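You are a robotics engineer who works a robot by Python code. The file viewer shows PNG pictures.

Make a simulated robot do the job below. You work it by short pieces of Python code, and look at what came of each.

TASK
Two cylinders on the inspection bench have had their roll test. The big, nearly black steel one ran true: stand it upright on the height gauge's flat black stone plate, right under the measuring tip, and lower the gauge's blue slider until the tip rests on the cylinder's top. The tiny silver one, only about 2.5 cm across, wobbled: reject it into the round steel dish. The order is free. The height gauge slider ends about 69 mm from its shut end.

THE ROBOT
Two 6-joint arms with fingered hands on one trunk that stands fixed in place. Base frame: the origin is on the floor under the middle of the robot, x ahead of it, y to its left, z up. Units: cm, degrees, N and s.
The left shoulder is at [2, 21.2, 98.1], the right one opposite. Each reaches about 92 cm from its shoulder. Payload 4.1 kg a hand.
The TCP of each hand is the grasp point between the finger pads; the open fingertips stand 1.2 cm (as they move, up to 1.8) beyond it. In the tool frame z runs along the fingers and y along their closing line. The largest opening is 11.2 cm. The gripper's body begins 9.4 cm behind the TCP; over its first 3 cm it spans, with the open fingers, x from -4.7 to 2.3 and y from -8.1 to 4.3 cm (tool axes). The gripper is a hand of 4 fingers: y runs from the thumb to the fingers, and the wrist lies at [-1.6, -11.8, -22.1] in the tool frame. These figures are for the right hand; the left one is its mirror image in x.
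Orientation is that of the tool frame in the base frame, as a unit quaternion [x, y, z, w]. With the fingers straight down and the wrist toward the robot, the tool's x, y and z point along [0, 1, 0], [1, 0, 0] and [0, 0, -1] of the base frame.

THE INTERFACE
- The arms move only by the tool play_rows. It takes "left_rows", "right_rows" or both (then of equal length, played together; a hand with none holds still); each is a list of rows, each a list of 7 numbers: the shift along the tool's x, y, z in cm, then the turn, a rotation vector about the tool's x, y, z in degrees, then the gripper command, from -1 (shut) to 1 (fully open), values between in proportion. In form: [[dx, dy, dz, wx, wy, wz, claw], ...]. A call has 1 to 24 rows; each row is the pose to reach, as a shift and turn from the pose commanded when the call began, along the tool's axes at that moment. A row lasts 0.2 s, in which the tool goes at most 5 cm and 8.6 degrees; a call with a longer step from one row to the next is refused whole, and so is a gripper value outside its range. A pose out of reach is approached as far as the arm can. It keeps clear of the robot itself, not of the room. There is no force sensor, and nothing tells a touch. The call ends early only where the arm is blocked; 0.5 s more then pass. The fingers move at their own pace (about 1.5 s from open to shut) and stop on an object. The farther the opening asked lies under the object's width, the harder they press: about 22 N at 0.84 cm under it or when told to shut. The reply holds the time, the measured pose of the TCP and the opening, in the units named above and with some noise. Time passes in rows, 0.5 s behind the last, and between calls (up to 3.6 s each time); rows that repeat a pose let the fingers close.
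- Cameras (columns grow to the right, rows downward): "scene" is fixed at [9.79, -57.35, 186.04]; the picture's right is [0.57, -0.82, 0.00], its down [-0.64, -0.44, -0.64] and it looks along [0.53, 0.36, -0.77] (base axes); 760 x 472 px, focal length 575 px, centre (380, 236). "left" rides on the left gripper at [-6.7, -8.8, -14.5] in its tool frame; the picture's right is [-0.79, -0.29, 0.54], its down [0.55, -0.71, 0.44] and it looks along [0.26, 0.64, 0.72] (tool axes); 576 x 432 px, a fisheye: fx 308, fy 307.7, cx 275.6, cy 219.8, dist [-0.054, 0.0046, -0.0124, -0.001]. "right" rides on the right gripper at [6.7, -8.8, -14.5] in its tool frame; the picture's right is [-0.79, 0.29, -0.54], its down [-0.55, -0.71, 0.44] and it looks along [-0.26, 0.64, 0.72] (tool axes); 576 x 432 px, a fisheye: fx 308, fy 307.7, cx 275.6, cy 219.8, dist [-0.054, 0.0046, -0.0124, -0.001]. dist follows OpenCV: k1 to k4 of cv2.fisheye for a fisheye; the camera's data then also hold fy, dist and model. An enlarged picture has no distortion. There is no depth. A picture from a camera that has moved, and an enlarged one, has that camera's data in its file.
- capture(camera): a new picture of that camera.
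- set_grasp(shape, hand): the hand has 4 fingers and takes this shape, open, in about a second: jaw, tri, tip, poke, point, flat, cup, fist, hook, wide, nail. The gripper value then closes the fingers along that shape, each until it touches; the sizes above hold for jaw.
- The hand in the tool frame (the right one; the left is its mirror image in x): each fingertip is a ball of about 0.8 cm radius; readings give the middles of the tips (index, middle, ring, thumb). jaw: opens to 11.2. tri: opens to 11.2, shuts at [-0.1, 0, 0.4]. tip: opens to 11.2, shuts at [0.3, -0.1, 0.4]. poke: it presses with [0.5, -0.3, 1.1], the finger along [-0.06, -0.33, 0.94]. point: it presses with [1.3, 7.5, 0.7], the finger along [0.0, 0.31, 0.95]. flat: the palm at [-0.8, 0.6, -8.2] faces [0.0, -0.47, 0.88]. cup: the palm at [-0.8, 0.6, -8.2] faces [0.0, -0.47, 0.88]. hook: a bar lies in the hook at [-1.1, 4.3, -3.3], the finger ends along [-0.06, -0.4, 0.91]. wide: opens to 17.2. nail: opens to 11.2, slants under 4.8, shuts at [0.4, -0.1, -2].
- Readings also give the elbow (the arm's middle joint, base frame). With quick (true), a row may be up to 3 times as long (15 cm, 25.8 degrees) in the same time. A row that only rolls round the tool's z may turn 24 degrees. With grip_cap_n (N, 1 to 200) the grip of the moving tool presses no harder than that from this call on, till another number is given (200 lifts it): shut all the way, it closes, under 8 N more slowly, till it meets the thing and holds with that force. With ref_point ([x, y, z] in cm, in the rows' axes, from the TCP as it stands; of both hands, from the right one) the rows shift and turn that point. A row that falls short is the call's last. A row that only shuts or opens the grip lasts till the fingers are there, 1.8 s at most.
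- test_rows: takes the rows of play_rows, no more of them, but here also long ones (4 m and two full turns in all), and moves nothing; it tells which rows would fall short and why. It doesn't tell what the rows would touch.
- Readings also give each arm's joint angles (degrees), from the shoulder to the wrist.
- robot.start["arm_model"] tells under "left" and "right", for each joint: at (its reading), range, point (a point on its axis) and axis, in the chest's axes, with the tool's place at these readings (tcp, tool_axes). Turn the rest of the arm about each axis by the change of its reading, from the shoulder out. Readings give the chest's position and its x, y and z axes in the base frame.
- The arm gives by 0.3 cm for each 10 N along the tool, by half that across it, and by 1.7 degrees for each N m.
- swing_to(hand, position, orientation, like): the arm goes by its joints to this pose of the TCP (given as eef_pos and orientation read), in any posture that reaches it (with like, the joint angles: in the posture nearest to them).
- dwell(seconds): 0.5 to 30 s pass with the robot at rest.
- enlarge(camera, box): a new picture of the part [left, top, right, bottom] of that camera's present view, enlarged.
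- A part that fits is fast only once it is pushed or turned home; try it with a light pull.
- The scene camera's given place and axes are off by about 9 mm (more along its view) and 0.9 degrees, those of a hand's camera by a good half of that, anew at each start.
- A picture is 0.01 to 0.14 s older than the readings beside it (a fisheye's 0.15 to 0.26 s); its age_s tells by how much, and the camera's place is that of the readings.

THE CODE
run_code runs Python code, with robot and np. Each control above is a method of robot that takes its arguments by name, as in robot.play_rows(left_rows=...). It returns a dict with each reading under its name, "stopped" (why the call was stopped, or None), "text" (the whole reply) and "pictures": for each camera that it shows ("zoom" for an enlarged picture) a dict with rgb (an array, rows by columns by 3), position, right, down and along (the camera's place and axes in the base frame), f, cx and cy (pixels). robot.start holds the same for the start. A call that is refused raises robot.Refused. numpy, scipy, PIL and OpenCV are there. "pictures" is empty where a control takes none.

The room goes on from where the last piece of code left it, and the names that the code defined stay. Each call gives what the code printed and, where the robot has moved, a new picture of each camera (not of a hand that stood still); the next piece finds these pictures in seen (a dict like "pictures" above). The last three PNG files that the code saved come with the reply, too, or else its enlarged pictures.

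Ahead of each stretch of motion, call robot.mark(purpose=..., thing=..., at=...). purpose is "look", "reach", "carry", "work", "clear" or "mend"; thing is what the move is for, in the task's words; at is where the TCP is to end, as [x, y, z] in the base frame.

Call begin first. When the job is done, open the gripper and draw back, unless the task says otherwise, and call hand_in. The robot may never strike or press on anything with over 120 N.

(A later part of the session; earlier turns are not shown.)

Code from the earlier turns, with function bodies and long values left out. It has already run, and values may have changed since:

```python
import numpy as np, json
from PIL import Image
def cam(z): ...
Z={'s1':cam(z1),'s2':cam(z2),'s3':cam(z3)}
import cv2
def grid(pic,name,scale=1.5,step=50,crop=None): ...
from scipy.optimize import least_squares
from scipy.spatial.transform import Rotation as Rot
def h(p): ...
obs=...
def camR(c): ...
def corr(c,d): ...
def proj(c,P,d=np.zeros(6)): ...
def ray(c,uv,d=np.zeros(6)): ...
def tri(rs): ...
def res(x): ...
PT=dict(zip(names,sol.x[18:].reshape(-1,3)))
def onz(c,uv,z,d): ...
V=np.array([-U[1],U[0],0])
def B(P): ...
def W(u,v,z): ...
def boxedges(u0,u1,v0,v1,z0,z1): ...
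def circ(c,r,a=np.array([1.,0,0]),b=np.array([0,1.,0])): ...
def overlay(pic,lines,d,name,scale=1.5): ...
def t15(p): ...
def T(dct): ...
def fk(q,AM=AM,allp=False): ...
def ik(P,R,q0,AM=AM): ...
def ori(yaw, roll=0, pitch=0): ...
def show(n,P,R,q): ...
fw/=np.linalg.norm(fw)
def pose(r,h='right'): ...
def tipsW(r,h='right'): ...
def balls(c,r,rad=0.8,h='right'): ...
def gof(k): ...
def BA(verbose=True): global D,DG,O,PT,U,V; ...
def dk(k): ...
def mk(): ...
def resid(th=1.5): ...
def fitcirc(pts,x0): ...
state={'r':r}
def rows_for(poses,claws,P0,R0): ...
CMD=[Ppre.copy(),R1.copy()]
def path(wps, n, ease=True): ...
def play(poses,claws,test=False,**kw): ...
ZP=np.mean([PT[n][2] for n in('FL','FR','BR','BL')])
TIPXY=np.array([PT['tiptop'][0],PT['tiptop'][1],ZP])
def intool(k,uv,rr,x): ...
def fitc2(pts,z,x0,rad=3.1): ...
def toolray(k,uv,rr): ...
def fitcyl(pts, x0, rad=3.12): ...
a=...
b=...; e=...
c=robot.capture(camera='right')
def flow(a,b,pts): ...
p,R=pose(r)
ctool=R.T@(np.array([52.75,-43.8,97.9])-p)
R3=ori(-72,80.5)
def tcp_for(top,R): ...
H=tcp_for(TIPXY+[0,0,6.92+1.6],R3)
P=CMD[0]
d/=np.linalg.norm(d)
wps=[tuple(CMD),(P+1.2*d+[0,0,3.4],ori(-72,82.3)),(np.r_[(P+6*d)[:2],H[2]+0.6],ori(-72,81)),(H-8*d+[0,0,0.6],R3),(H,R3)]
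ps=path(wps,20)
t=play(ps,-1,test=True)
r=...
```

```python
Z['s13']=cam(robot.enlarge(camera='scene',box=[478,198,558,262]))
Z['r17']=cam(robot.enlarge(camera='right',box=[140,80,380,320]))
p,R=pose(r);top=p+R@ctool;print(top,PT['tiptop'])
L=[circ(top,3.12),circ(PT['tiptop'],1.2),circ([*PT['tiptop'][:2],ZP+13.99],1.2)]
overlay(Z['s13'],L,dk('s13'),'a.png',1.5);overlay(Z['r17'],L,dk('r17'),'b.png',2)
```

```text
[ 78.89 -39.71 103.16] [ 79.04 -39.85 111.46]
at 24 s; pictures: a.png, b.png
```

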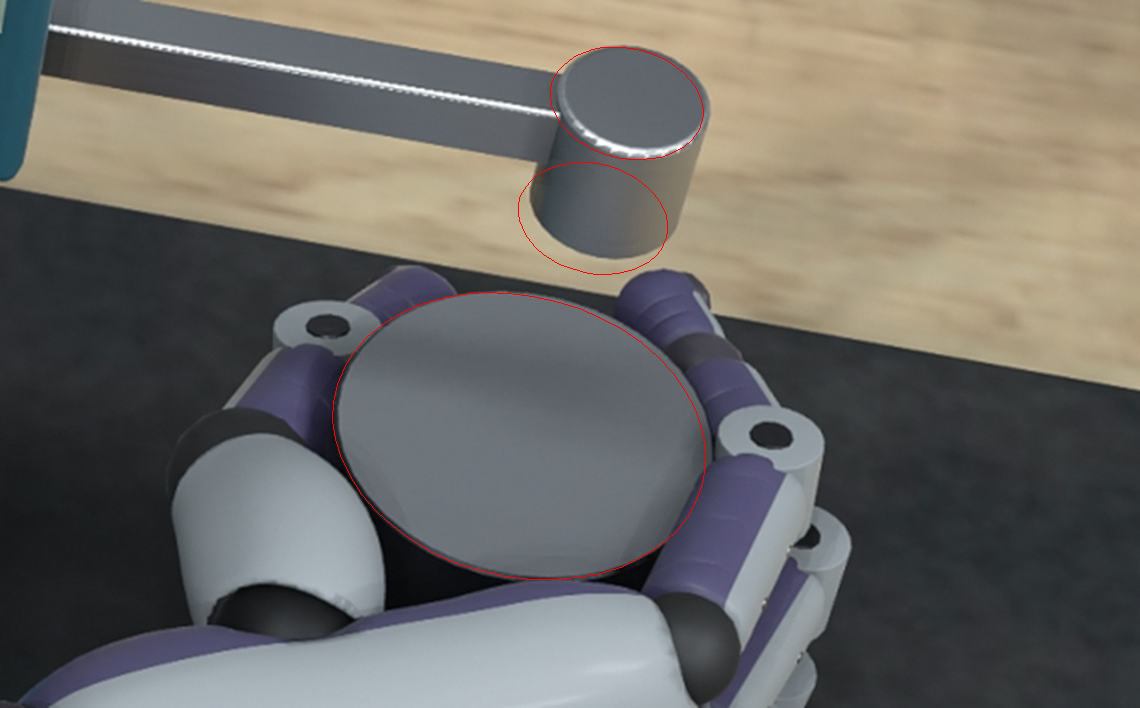

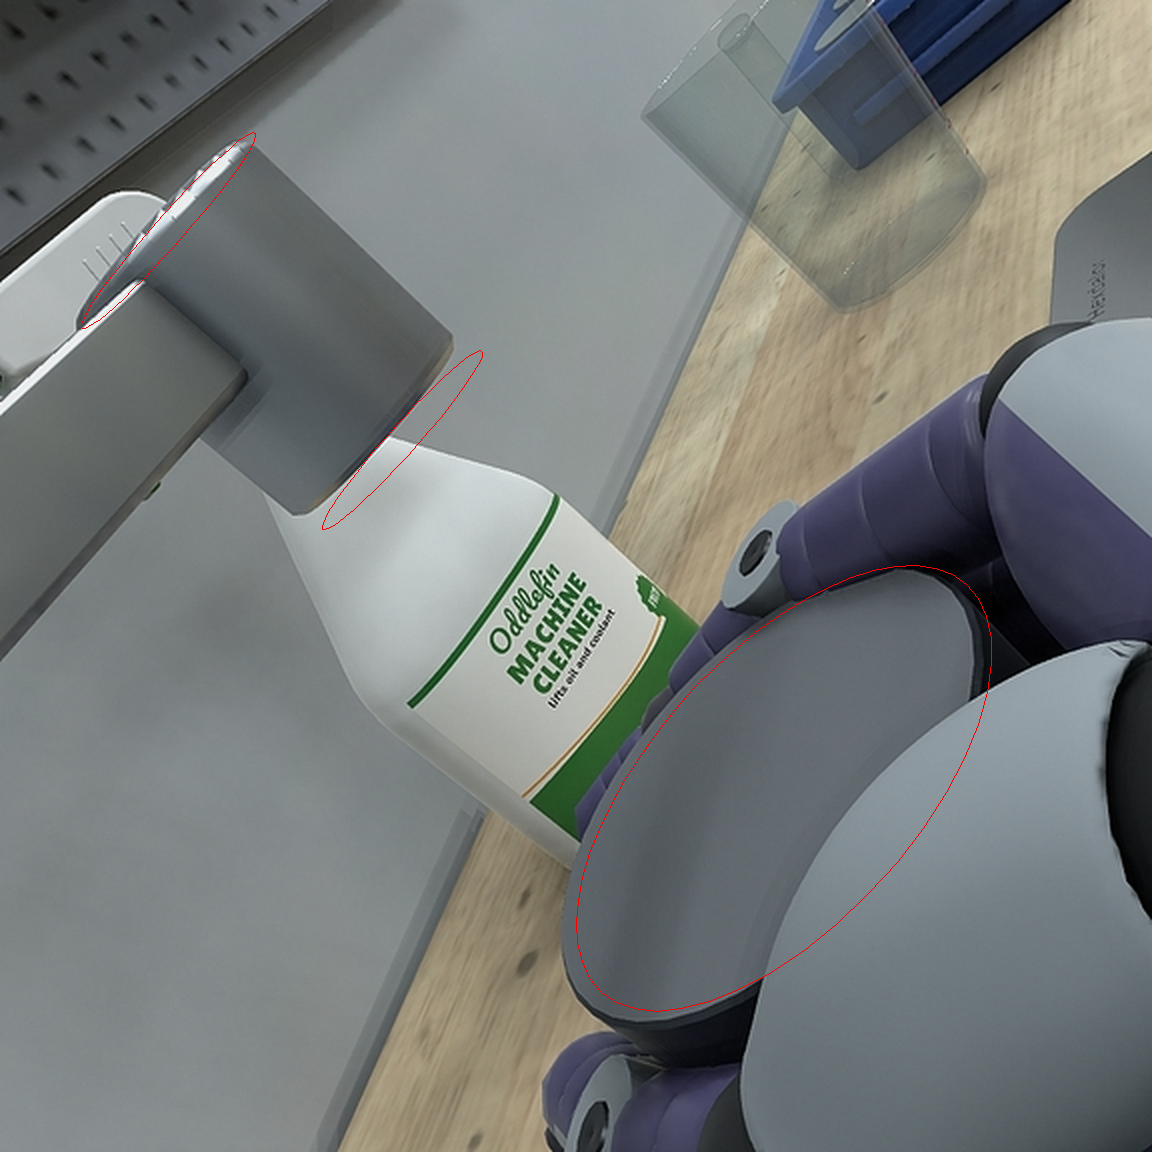

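```python
Pd=H+[0.12,-0.12,0];Pd[2]=99.55
ps=path([tuple(CMD),(Pd,R3)],6)
robot.mark(purpose='carry',thing='big, nearly black steel cylinder',at=[float(x) for x in Pd])
r=play(ps,-1)
Z['s14']=cam(robot.enlarge(camera='scene',box=[478,198,558,270]))
Z['r18']=cam(robot.enlarge(camera='right',box=[140,80,430,370]))
L=[circ([*PT['tiptop'][:2],ZP+6.93],3.12),circ([*PT['tiptop'][:2],ZP],3.12),circ(PT['tiptop'],1.2)]
overlay(Z['s14'],L,dk('s14'),'a.png',1.5);overlay(Z['r18'],L,dk('r18'),'b.png',2)
```

```text
t 25.9 stopped None pos [ 82.75 -38.36  99.87] err [-0.17  0.01  0.32] rot err [-0.05  0.35 -0.2 ] w 3.14 q [5.5, 52.0, 0.0, 63.7, 33.2, -29.0, 35.6]
 tips [[0.83, 1.96, 0.28], [-1.09, 1.37, 0.27], [-2.96, 2.36, -0.02], [-0.18, -2.24, 0.12]]
at 26 s; pictures: scene, right, a.png, b.png
```

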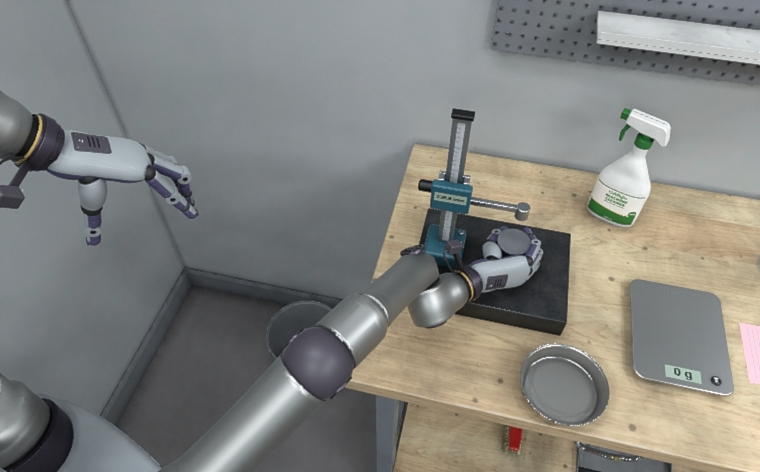

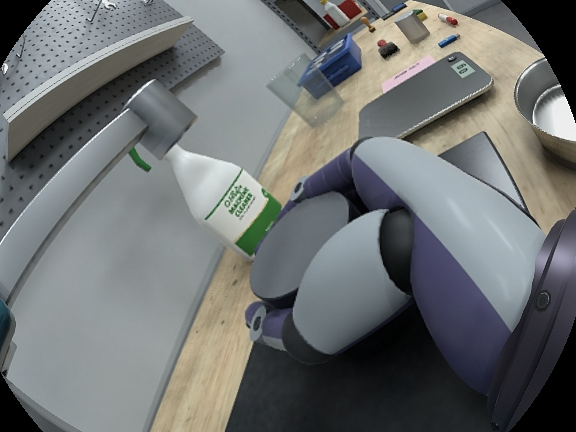

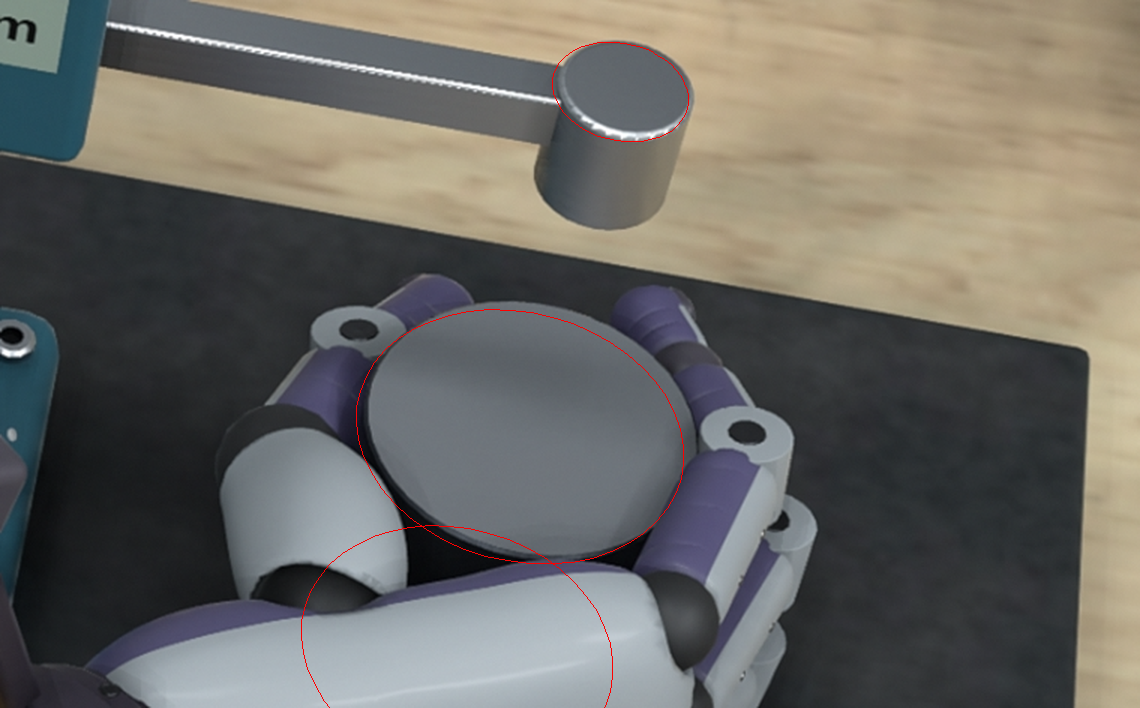

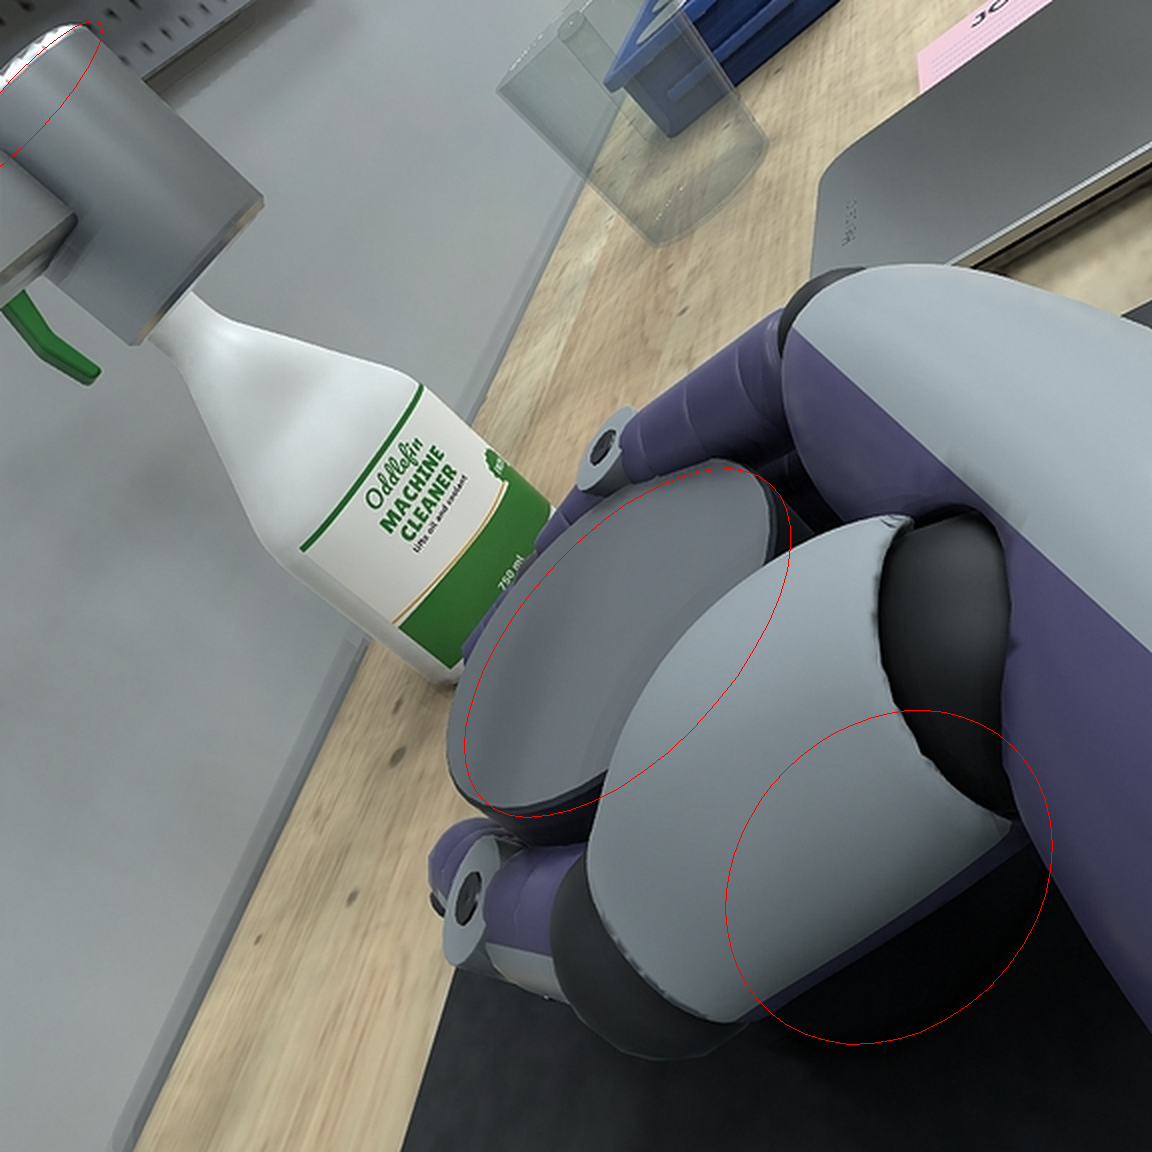

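```python
YV=np.degrees(np.arctan2(V[1],V[0]))
qn=np.array(r['right_joint angles'])
def trace(ps,q,every=1):
    for i,(P,R) in enumerate(ps):
        q2,e=ik(P,R,q);dq=np.abs(q2-q).max();q=q2
        if i%every==0 or i==len(ps)-1: print(i,B(P),q,'dq %.0f'%dq,'ERR %.2f'%e if e>.05 else '')
    return q
Rp=ori(YV,0,50)
Ppp=W(5.75,1.5,119.0)
P=CMD[0]+[0,0,0.3]
wps=[(P,R3),(P-8.5*fw+[0,0,1.5],R3),(W(15,-1.5,107),Rot.from_matrix(R3).as_matrix()@Rot.from_rotvec(0.3*Rot.from_matrix(R3.T@Rp).as_rotvec()).as_matrix()),(Ppp,Rp)]
print(np.degrees(Rot.from_matrix(R3.T@Rp).magnitude()))
ps=path(wps,23)
q=trace(ps,qn)
q=show('press top',W(5.75,8.8,116.5),Rp,q);q=show('press end',W(5.75,8.8,109.4),Rp,q)
for yw in (10,22,35):
    a=show('small- %d'%yw,W(-2.87,1.6,91.5),ori(yw),[0,30,0,90,150,-25,-150])
    a=show('small+ %d'%yw,W(-2.87,1.6,91.5),ori(yw),[0,30,0,90,-10,25,-10])
```

```text
95.44146232046411
0 [17.85 13.63 99.98] [  5.83  50.18   0.    68.06  29.91 -31.09  39.32] dq 4 
1 [ 17.82  11.97 100.19] [  6.34  47.68   0.    73.3   26.97 -33.29  42.49] dq 5 
2 [ 17.77  10.03 100.49] [  6.97  44.84   0.    78.94  24.17 -35.58  45.48] dq 6 
3 [ 17.62   7.98 100.91] [  7.61  41.85   0.    84.49  21.81 -37.73  47.97] dq 6 
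4 [ 17.27   6.1  101.46] [  8.02  38.96   0.    89.48  20.21 -39.59  49.64] dq 5 
5 [ 16.74   4.19 102.25] [  8.6   35.86   0.    94.83  17.   -41.82  50.64] dq 5 
6 [ 16.15   2.17 103.33] [  9.74  32.49   0.   100.5   11.33 -44.46  50.67] dq 6 
7 [ 15.58   0.3  104.61] [ 11.41  29.18   0.   105.43   4.08 -46.75  49.48] dq 7 
8 [ 15.15  -1.05 105.97] [ 13.27  26.39   0.   108.56  -3.57 -47.92  47.55] dq 8 
9 [ 14.99  -1.52 107.26] [ 14.67  24.73   0.   109.15 -10.08 -47.6   45.77] dq 7 
10 [ 14.8   -1.58 108.49] [ 15.62  23.56   0.   108.71 -15.88 -46.69  44.24] dq 6 
11 [ 14.42  -1.54 109.73] [ 16.3   22.44   0.   108.13 -21.63 -45.64  42.82] dq 6 
12 [ 13.86  -1.42 110.95] [ 16.7   21.36   0.   107.41 -27.27 -44.47  41.56] dq 6 
13 [ 13.15  -1.22 112.13] [ 16.82  20.35   0.   106.59 -32.77 -43.19  40.49] dq 5 
14 [ 12.31  -0.95 113.25] [ 16.68  19.42   0.   105.69 -38.08 -41.84  39.65] dq 5 
15 [ 11.39  -0.63 114.31] [ 16.31  18.59   0.   104.72 -43.19 -40.45  39.07] dq 5 
16 [ 10.43  -0.29 115.29] [ 15.77  17.87   0.   103.72 -48.07 -39.05  38.76] dq 5 
17 [  9.46   0.07 116.17] [ 15.12  17.27   0.   102.72 -52.69 -37.71  38.74] dq 5 
18 [  8.52   0.43 116.96] [ 14.41  16.79   0.   101.73 -57.02 -36.47  38.98] dq 4 
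19 [  7.65   0.76 117.64] [ 13.71  16.43   0.   100.8  -60.97 -35.37  39.43] dq 4 
20 [  6.88   1.06 118.21] [ 13.06  16.17   0.    99.94 -64.48 -34.44  40.01] dq 4 
21 [  6.24   1.31 118.66] [ 12.5   15.99   0.    99.2  -67.43 -33.71  40.64] dq 3 
22 [  5.75   1.5  119.  ] [ 12.06  15.88   0.    98.61 -69.75 -33.16  41.22] dq 2 
press top [  8.1   26.7    0.    87.68 -66.07 -29.78  38.83] err0.00 elbow [ 21.77 -34.68 126.84] wrist [ 50.55 -39.88 121.67] z [ 0.71  0.28 -0.64]
press end [  9.62  29.95   0.    94.25 -54.55 -35.83  24.28] err0.00 elbow [ 23.43 -35.04 125.45] wrist [ 50.55 -39.88 114.57] z [ 0.71  0.28 -0.64]
small- 10 [   4.16   33.29    0.     87.25  147.45  -21.81 -172.  ] err3.04 elbow [ 25.41 -32.78 124.87] wrist [ 50.04 -24.66 112.89] z [ 0.  0. -1.]
small+ 10 [ -4.    32.4    0.    99.71 -48.05  16.94  30.06] err0.00 elbow [ 24.96 -29.79 126.34] wrist [ 51.57 -27.63 113.63] z [ 0.  0. -1.]
small- 22 [   3.03   32.38    0.     92.3   140.24  -15.82 -172.  ] err7.15 elbow [ 24.97 -32.45 125.38] wrist [ 48.07 -23.47 111.33] z [ 0.  0. -1.]
small+ 22 [ -3.64  34.34   0.    88.95 -14.1   23.6  -13.23] err0.00 elbow [ 25.96 -29.6  125.57] wrist [ 52.58 -29.9  113.63] z [ 0.  0. -1.]
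small- 35 [   2.93   31.7     0.     97.84  130.66   -7.93 -172.  ] err11.20 elbow [ 24.62 -32.49 125.66] wrist [ 45.74 -23.23 109.1 ] z [ 0.  0. -1.]
small+ 35 [ -1.48  37.04   0.    78.49   3.77  34.9  -41.41] err0.00 elbow [ 27.32 -30.02 124.18] wrist [ 54.18 -32.07 113.64] z [ 0.  0. -1.]
at 26 s; pictures: none, as the robot has not moved
```

```python
robot.mark(purpose='clear',thing='big, nearly black steel cylinder',at=[float(x) for x in ps[7][0]])
r=play([tuple(CMD)],0.85)
if r['stopped'] is None and r['right_gripper_width']>8.5:
    t=play(ps,0.85,test=True);print(t)
    if t.startswith('every row'):
        robot.mark(purpose='reach',thing="height gauge's blue slider",at=[float(x) for x in Ppp])
        r=play(ps,[0.85]*9+list(np.linspace(0.8,0,14)))
        Z['s15']=cam(robot.enlarge(camera='scene',box=[400,150,580,290]))
```

```text
t 28.2 stopped None pos [ 82.86 -38.34  99.61] err [-0.06  0.03  0.06] rot err [ 0.22 -0.1   0.11] w 10.23 q [5.5, 52.4, 0.0, 64.1, 32.0, -29.8, 37.2]
 tips [[1.19, 5.97, 0.58], [-1.07, 5.84, 0.38], [-3.36, 6.02, -0.01], [0.01, -6.09, 0.35]]
every row is in reach
right fingertips at the last pose, as now bent (base frame): [[69.4, -29.4, 123.2], [70.2, -31.5, 123.2], [70.8, -33.8, 123.6], [62.6, -33.4, 114.1]]
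t 33.3 stopped None pos [ 66.06 -32.01 118.89] err [ 0.07 -0.   -0.11] rot err [ 0.12 -0.05 -0.17] w 5.59 q [12.0, 15.9, 0.0, 98.8, -69.2, -33.2, 40.8]
 tips [[0.89, 3.5, 0.36], [-1.08, 3.69, 0.43], [-3.16, 3.61, 0.04], [-0.08, -3.58, 0.35]]
at 33 s; pictures: scene, right, 071_zoom.png
```

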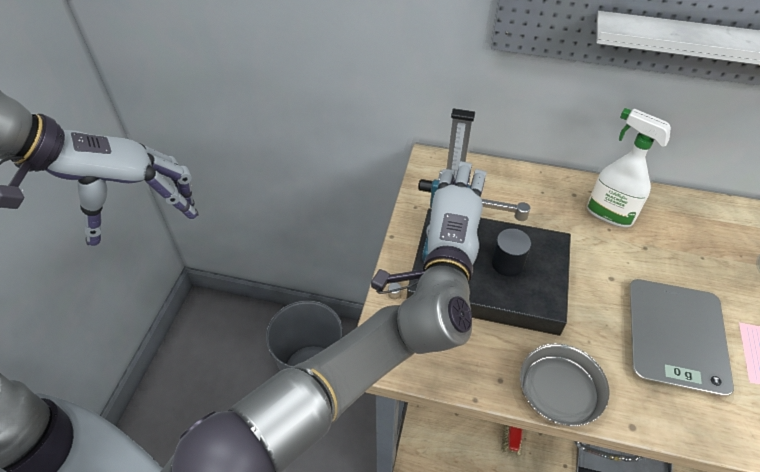

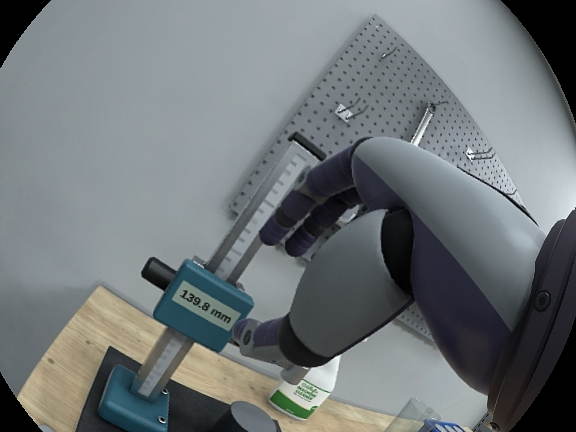

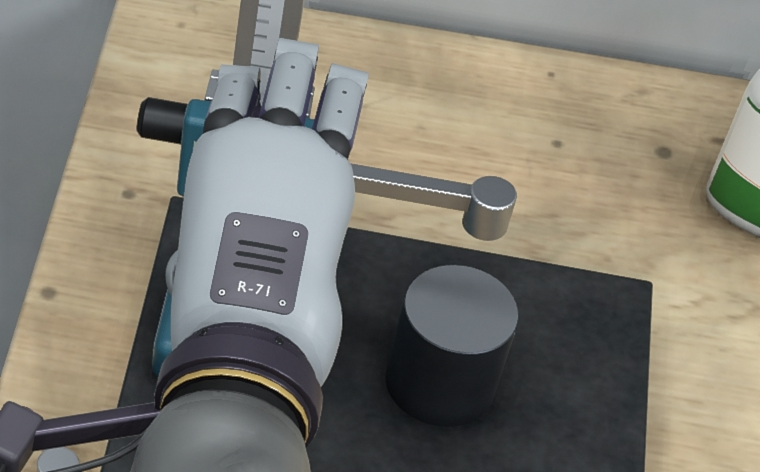

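```python
r=robot.set_grasp(shape='poke',hand='right');state['r']=r
print(r['right_eef_pos'],r['right_gripper_width'],r['right_fingertips'],r['right_shape'])
Z['r19']=cam(robot.enlarge(camera='right',box=[125,190,325,390]))
Z['r20']=cam(robot.enlarge(camera='right',box=[70,290,320,432]))
Z['l11']=cam(robot.enlarge(camera='left',box=[215,20,365,170]))
def slider(dz=0): return boxedges(1.8,8.62,8.15,10.05,109.8+dz,115.6+dz)
L=slider()+[circ([*PT['tiptop'][:2],ZP+6.93],3.12),circ([*PT['tiptop'][:2],ZP],3.12),circ(PT['tiptop'],1.2)]
overlay(Z['r19'],L+balls(Z['r19'],r),dk('r19'),'a.png',2);overlay(Z['l11'],L+balls(Z['l11'],r),dk('l11'),'b.png',2);overlay(Z['s15'],L,dk('s15'),'c.png',1.5)
```

```text
[66.06, -32.01, 118.88] 0.0 [[0.54, 0.63, 0.58], [-1.06, -1.27, -2.72], [-2.78, -1.71, -3.53], [1.24, 0.03, -4.15]] poke
at 35 s; pictures: scene, right, a.png, b.png, c.png
```

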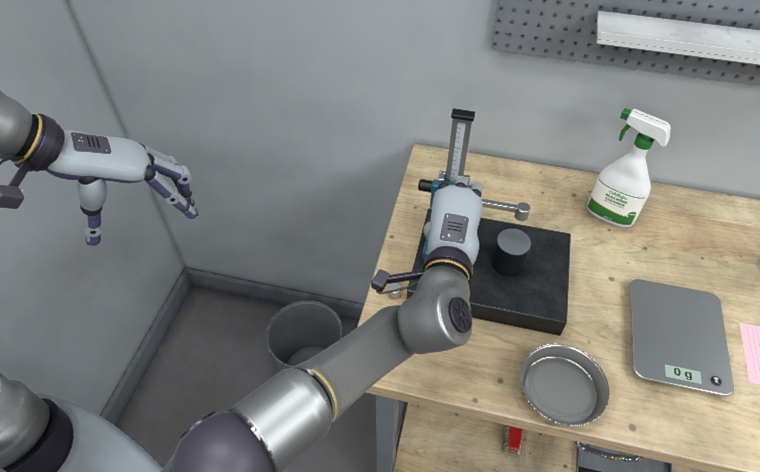

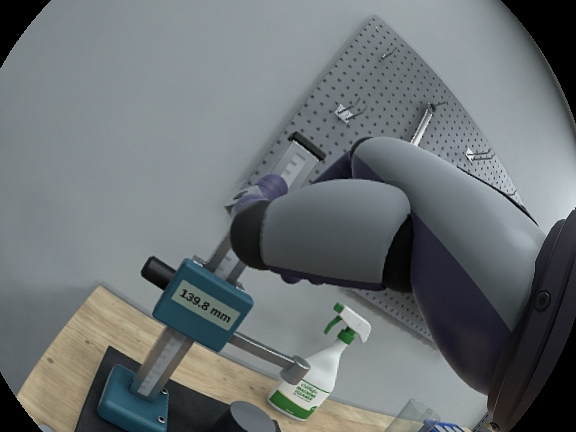

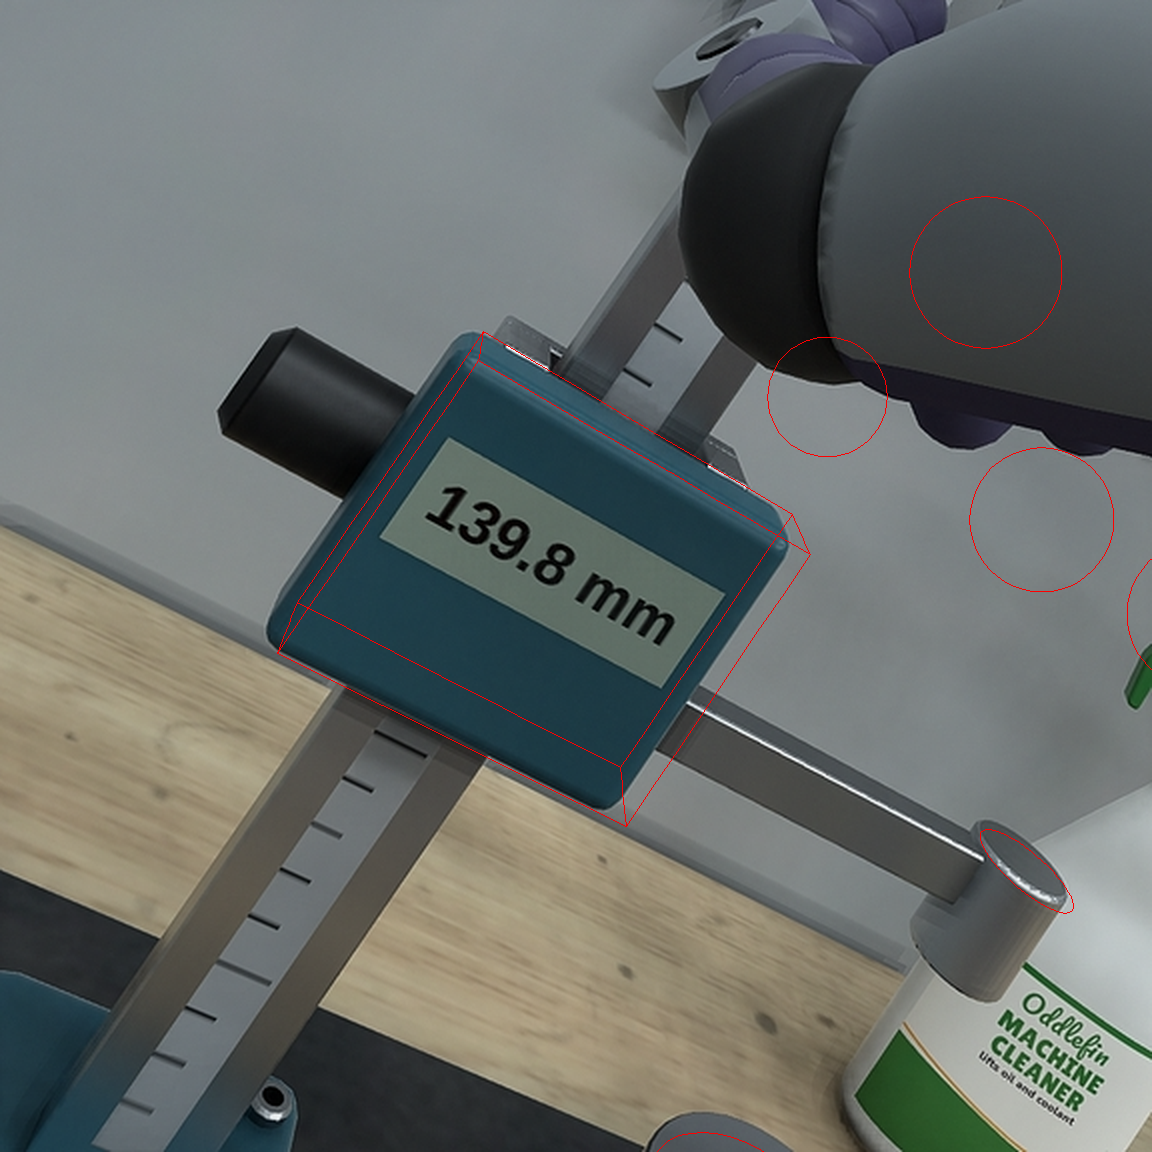

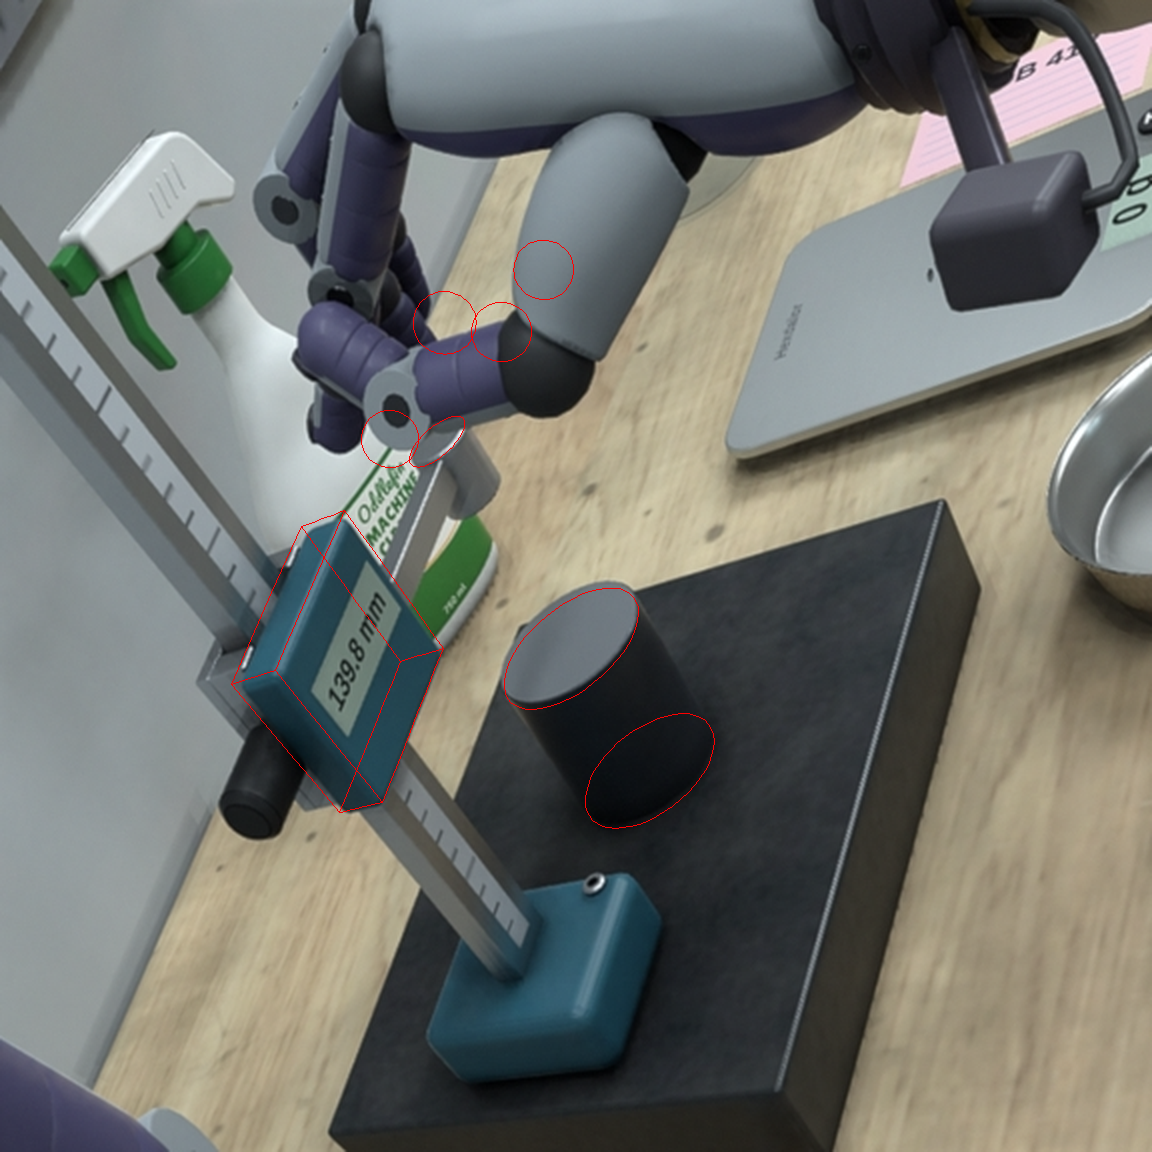

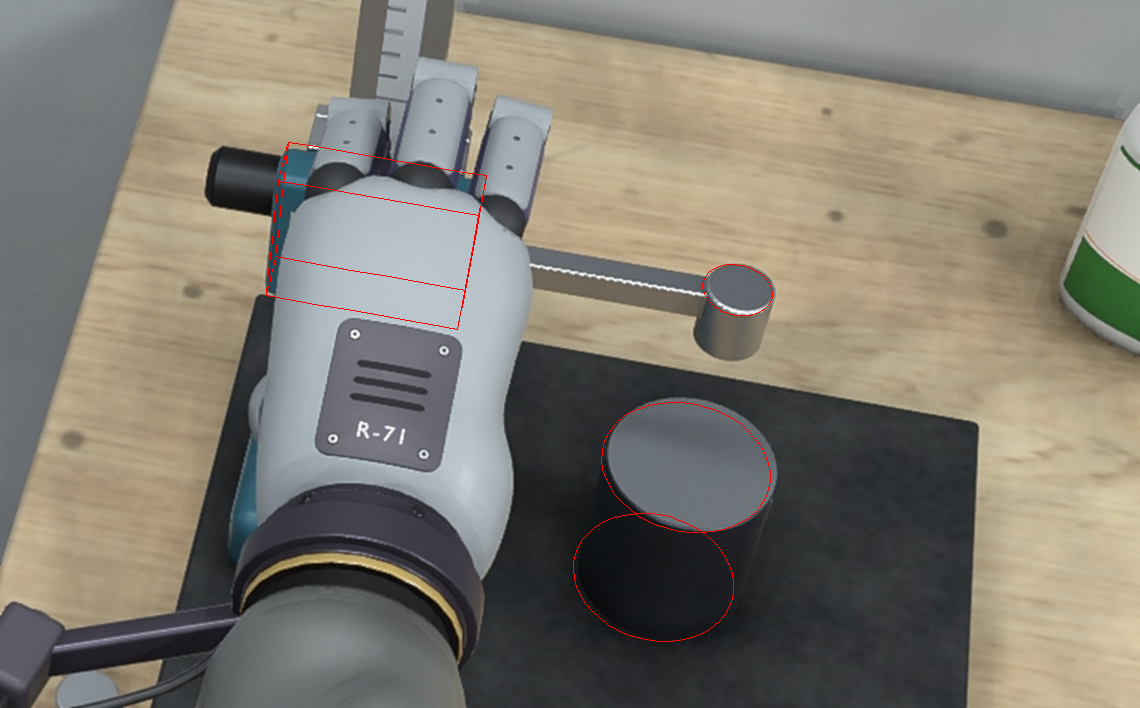

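```python
for n,p_ in dict(dTL=(449,437),dTR=(726,594),dBL=(379,537),dBR=(662,689),tiptop=(1023,862)).items(): obs[n]['r19']=h(p_)
obs['tiptop']['r17']=h((166,230));obs['tiptop']['s13']=t15((632,101))
obs['dBL']['s3']=(187,211)
BA();resid(2.5)
ZT=np.mean([PT[n][2] for n in('FLb','FRb','k1','k2','k3')]);ZP=np.mean([PT[n][2] for n in('FL','FR','BR','BL')]);print(ZT,ZP)
overlay(Z['r19'],slider(),dk('r19'),'a.png',2)
Z['l12']=cam(robot.enlarge(camera='left',box=[225,40,305,120]))
overlay(Z['l12'],slider(),dk('l12'),'b.png',2)
```

```text
[[ 0.01  0.34 -0.93 -0.44 -0.32 -0.66]
 [ 0.33 -0.   -0.1  -0.26  0.16 -0.08]
 [ 0.57  0.11  0.99  0.3   0.33  0.17]] rms 0.5807581631078627 3.3673775382544227 yawV 21.638777198151917
FL [ 62.39 -27.11  94.65] [ 0.    0.   94.65] [0.14 0.07 0.12]
FR [ 73.43 -54.93  94.65] [29.93 -0.01 94.65] [0.18 0.11 0.12]
BR [ 93.76 -46.97  94.65] [30.03 21.83 94.65] [0.27 0.12 0.13]
BL [ 82.69 -19.1   94.66] [ 0.04 21.82 94.66] [0.22 0.09 0.12]
FLb [ 62.39 -27.1   89.87] [-0.01  0.   89.87] [0.14 0.07 0.13]
FRb [ 73.43 -54.93  89.85] [29.93 -0.   89.85] [0.19 0.11 0.13]
BLb [ 82.71 -19.09  89.86] [ 0.04 21.84 89.86] [0.23 0.09 0.13]
screw [ 72.97 -31.41  98.54] [ 7.9   8.24 98.54] [0.18 0.07 0.12]
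tiptop [ 79.01 -39.75 111.44] [ 17.88  10.78 111.44] [0.15 0.08 0.08]
small [ 62.82 -23.85  92.22] [-2.87  1.6  92.22] [0.16 0.08 0.14]
big [ 53.08 -44.16  96.75] [ 12.42 -14.94  96.75] [0.14 0.09 0.18]
k1 [ 74.87 -15.01  89.82] [-6.65 16.06 89.82] [0.2  0.1  0.13]
k2 [ 63.32 -18.71  89.82] [-7.47  3.96 89.82] [0.15 0.08 0.13]
k3 [ 54.53 -26.8   89.83] [-3.18 -7.2  89.83] [0.13 0.07 0.13]
k4 [ 91.73 -58.04  89.83] [39.57 15.87 89.83] [0.27 0.15 0.14]
dTL [ 70.83 -26.31 114.14] [  2.37   8.13 114.14] [0.14 0.07 0.08]
dTR [ 72.89 -31.52 114.15] [  7.97   8.12 114.15] [0.15 0.07 0.08]
dBL [ 71.01 -26.25 112.1 ] [  2.38   8.32 112.1 ] [0.17 0.07 0.1 ]
dBR [ 73.01 -31.51 112.14] [  8.01   8.25 112.14] [0.15 0.07 0.09]
corner [ 42.34 -26.24  89.81] [ -8.2  -18.32  89.81] [0.14 0.09 0.25]
dBL l2 [3.08 1.39] (29.25, 229.75)
89.83751047427246 94.6517184812785
at 35 s; pictures: a.png, b.png
```

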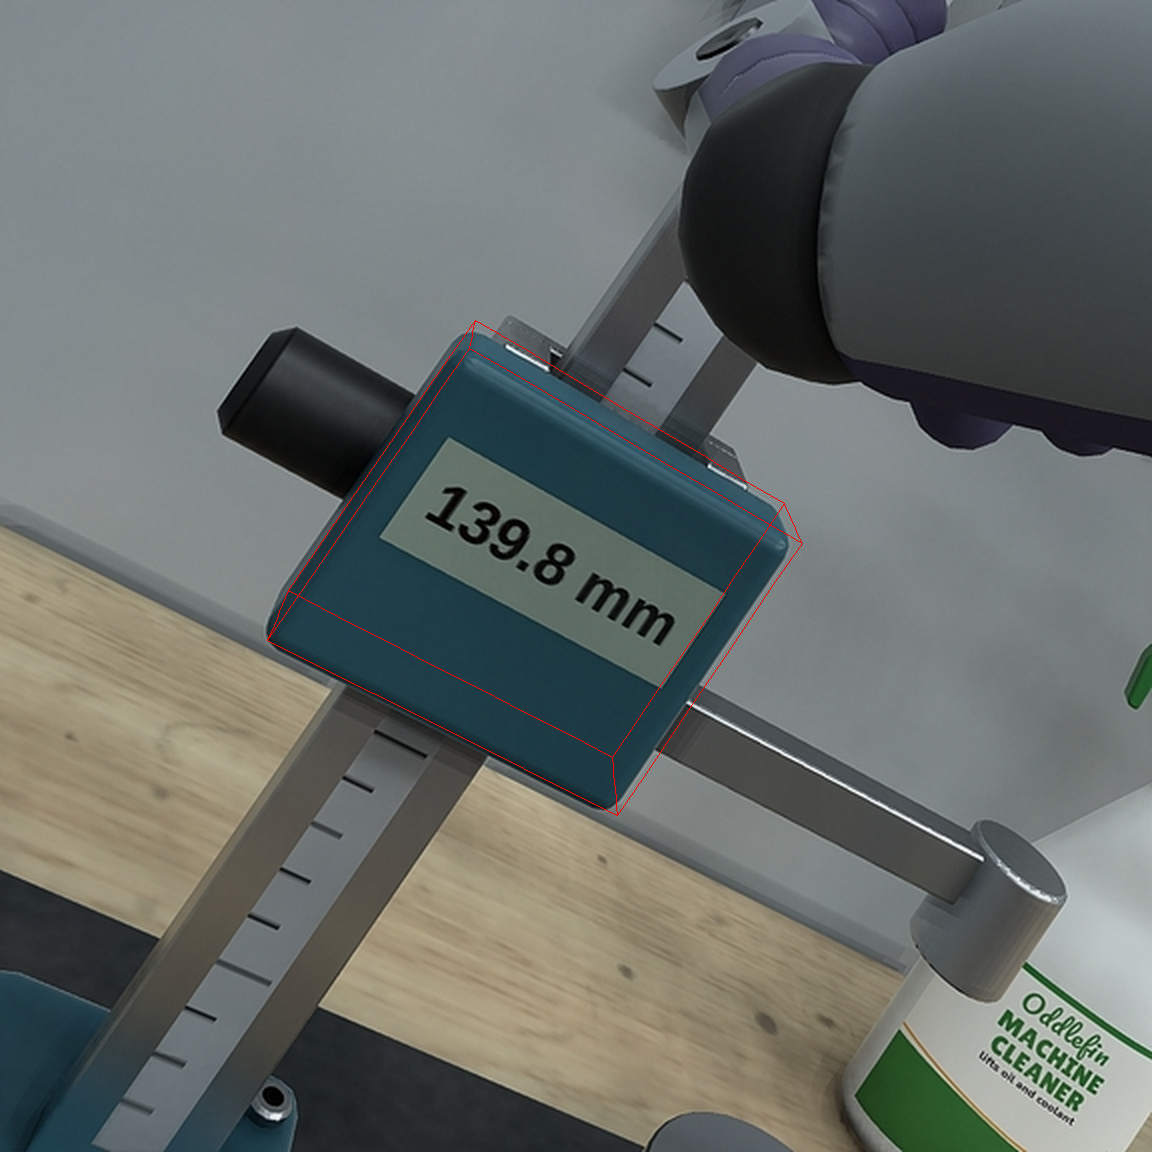

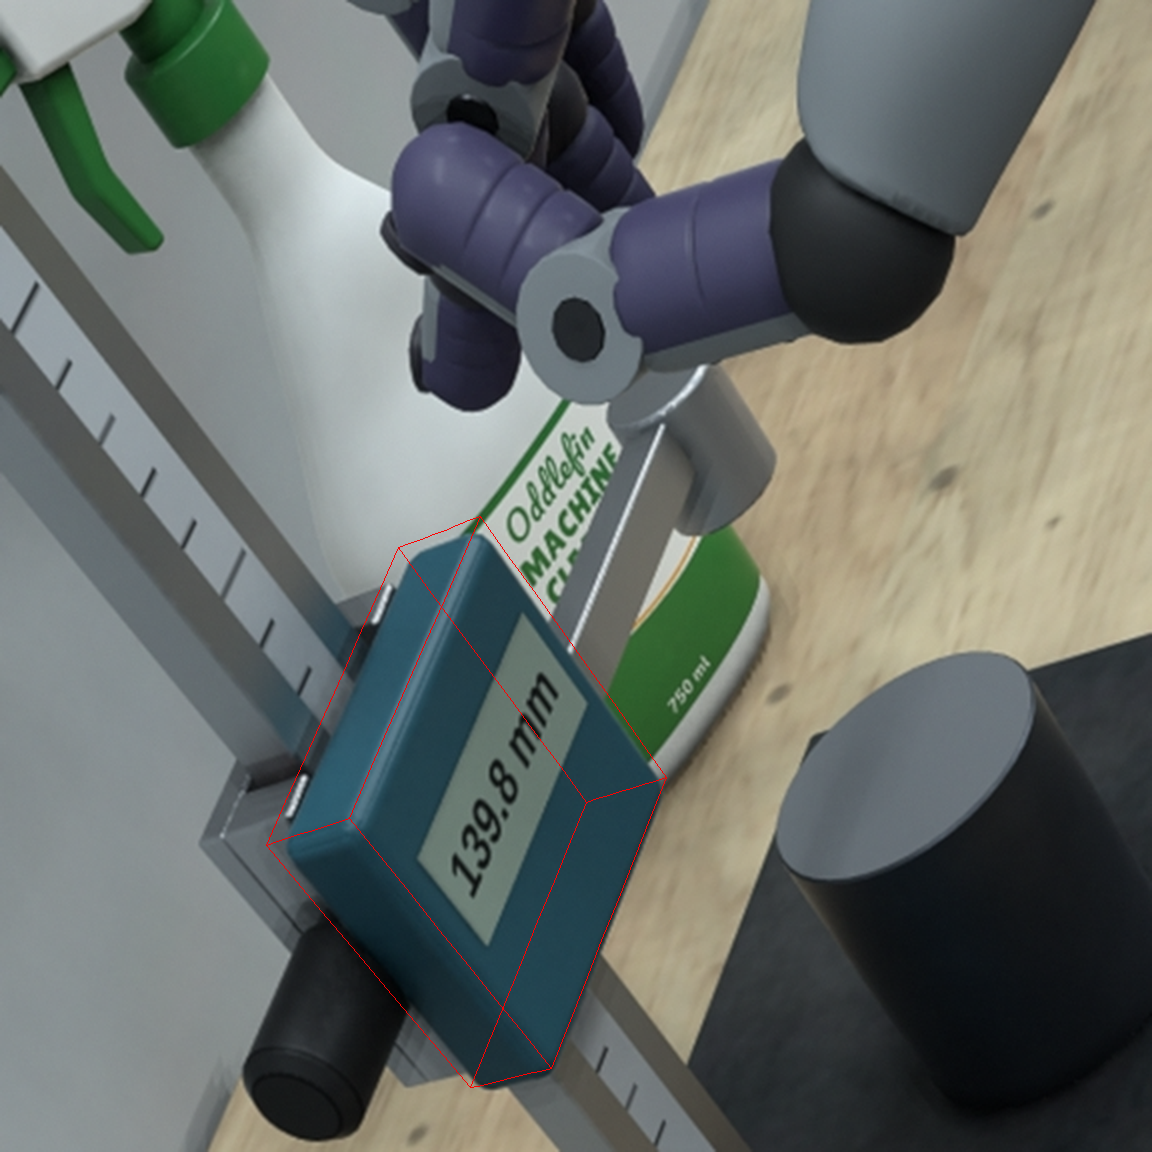

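```python
tipc=np.array([0.54,0.63,0.58])
Pa=W(5.2,8.6,117.7)-Rp@tipc
robot.mark(purpose='reach',thing="height gauge's blue slider",at=[float(x) for x in Pa])
ps=path([tuple(CMD),(Pa,Rp)],6)
r=play(ps,1)
print(B(tipsW(r)))
Z['r21']=cam(robot.enlarge(camera='right',box=[160,190,340,370]))
Z['l13']=cam(robot.enlarge(camera='left',box=[215,35,305,125]))
overlay(Z['r21'],slider()+balls(Z['r21'],r),dk('r21'),'a.png',1.5);overlay(Z['l13'],slider()+balls(Z['l13'],r),dk('l13'),'b.png',1.5)
```

```text
t 36.5 stopped None pos [ 71.76 -29.61 117.66] err [ 0.05 -0.03  0.07] rot err [ 0.2  -0.03  0.04] w 0.0 q [8.2, 24.8, 0.0, 88.6, -67.6, -29.6, 40.8]
 tips [[0.6, -0.06, 0.45], [-1.09, -1.47, -3.43], [-2.78, -2.21, -4.53], [0.7, -0.35, -4.48]]
[[  5.18   8.09 117.33]
 [  6.87   4.21 118.73]
 [  8.56   2.89 118.86]
 [  5.09   4.12 120.27]]
at 37 s; pictures: scene, right, a.png, b.png
```

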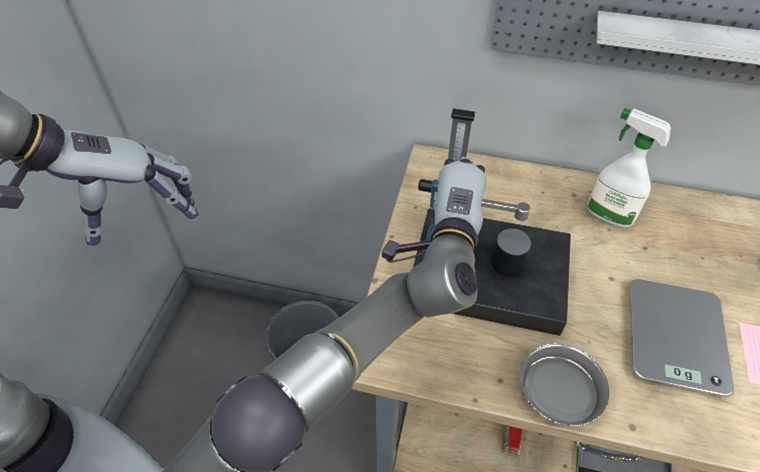

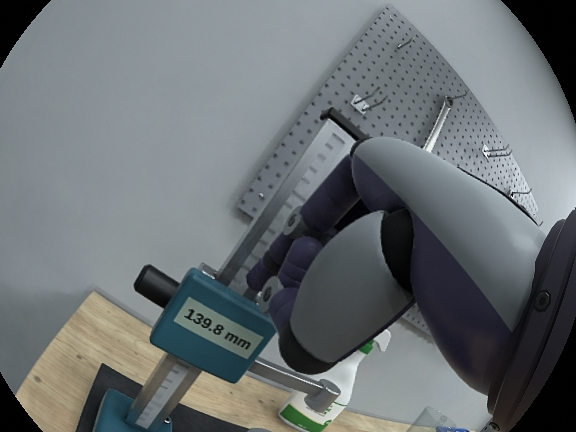

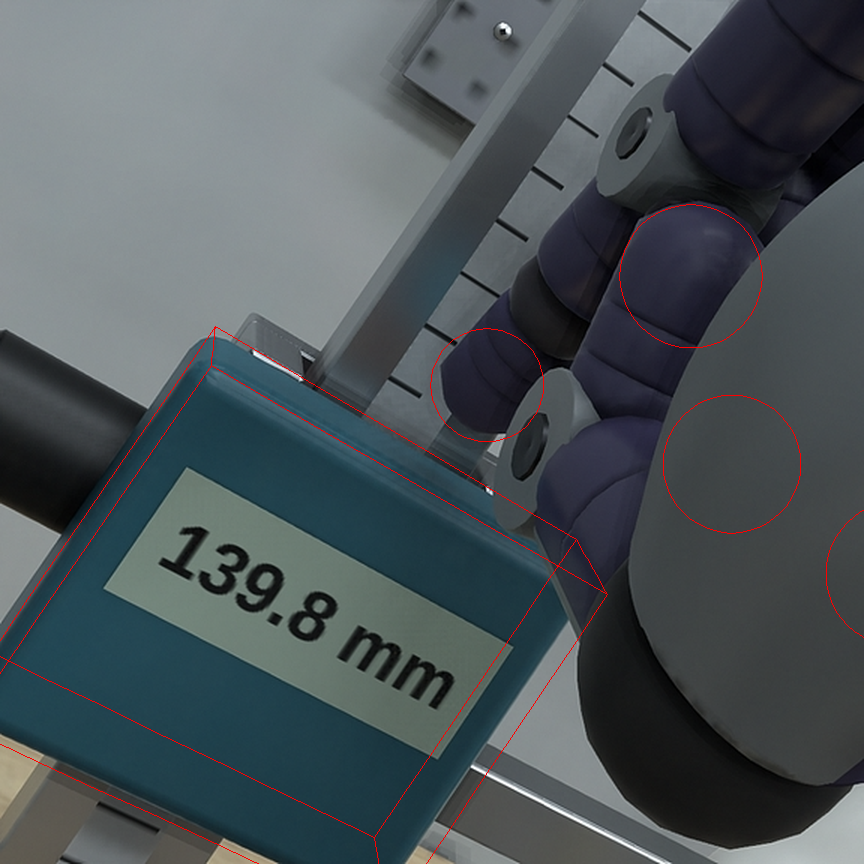

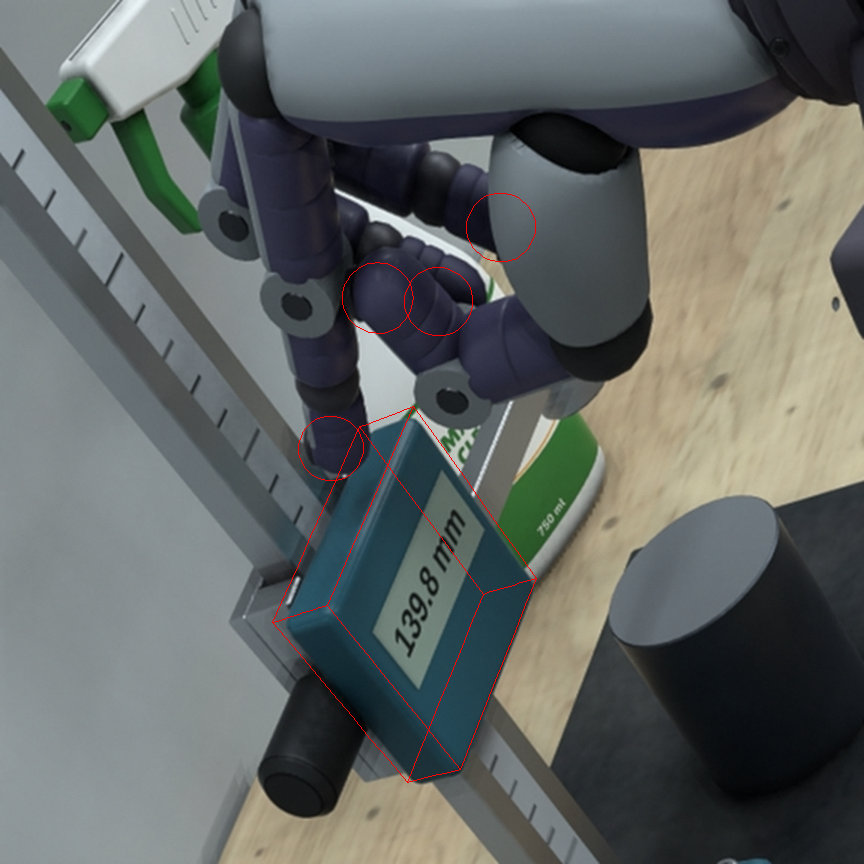

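```python
tipc=np.array([0.6,-0.06,0.45])
def at(v,z): return W(5.2,v,z)-Rp@tipc
robot.mark(purpose='work',thing="height gauge's blue slider",at=[float(x) for x in at(8.92,109.1)])
zs=[116.3,115.8,115.2,114.5,113.8,113.1,112.4,111.7,111.1,110.6,110.3]
ps=[(at(8.55,117.15),Rp),(at(8.88,116.75),Rp)]+[(at(8.92,z),Rp) for z in zs]
r=play(ps,1)
print(B(tipsW(r)))
Z['r22']=cam(robot.enlarge(camera='right',box=[160,220,360,420]))
Z['l14']=cam(robot.enlarge(camera='left',box=[225,55,335,165]))
Z['s16']=cam(robot.enlarge(camera='scene',box=[430,190,560,290]))
```

```text
t 39.6 stopped None pos [ 72.39 -29.28 110.71] err [-0.15  0.04  0.07] rot err [ 0.25 -0.13 -0.2 ] w 0.0 q [9.3, 28.7, 0.0, 94.1, -55.4, -35.0, 25.8]
 tips [[0.55, 0.14, 0.37], [-1.09, -1.47, -3.43], [-2.78, -2.21, -4.53], [0.7, -0.35, -4.48]]
[[  5.16   8.87 110.58]
 [  6.78   4.91 111.77]
 [  8.47   3.58 111.9 ]
 [  5.     4.83 113.31]]
at 40 s; pictures: scene, right, 084_zoom.png, 085_zoom.png, 086_zoom.png
```

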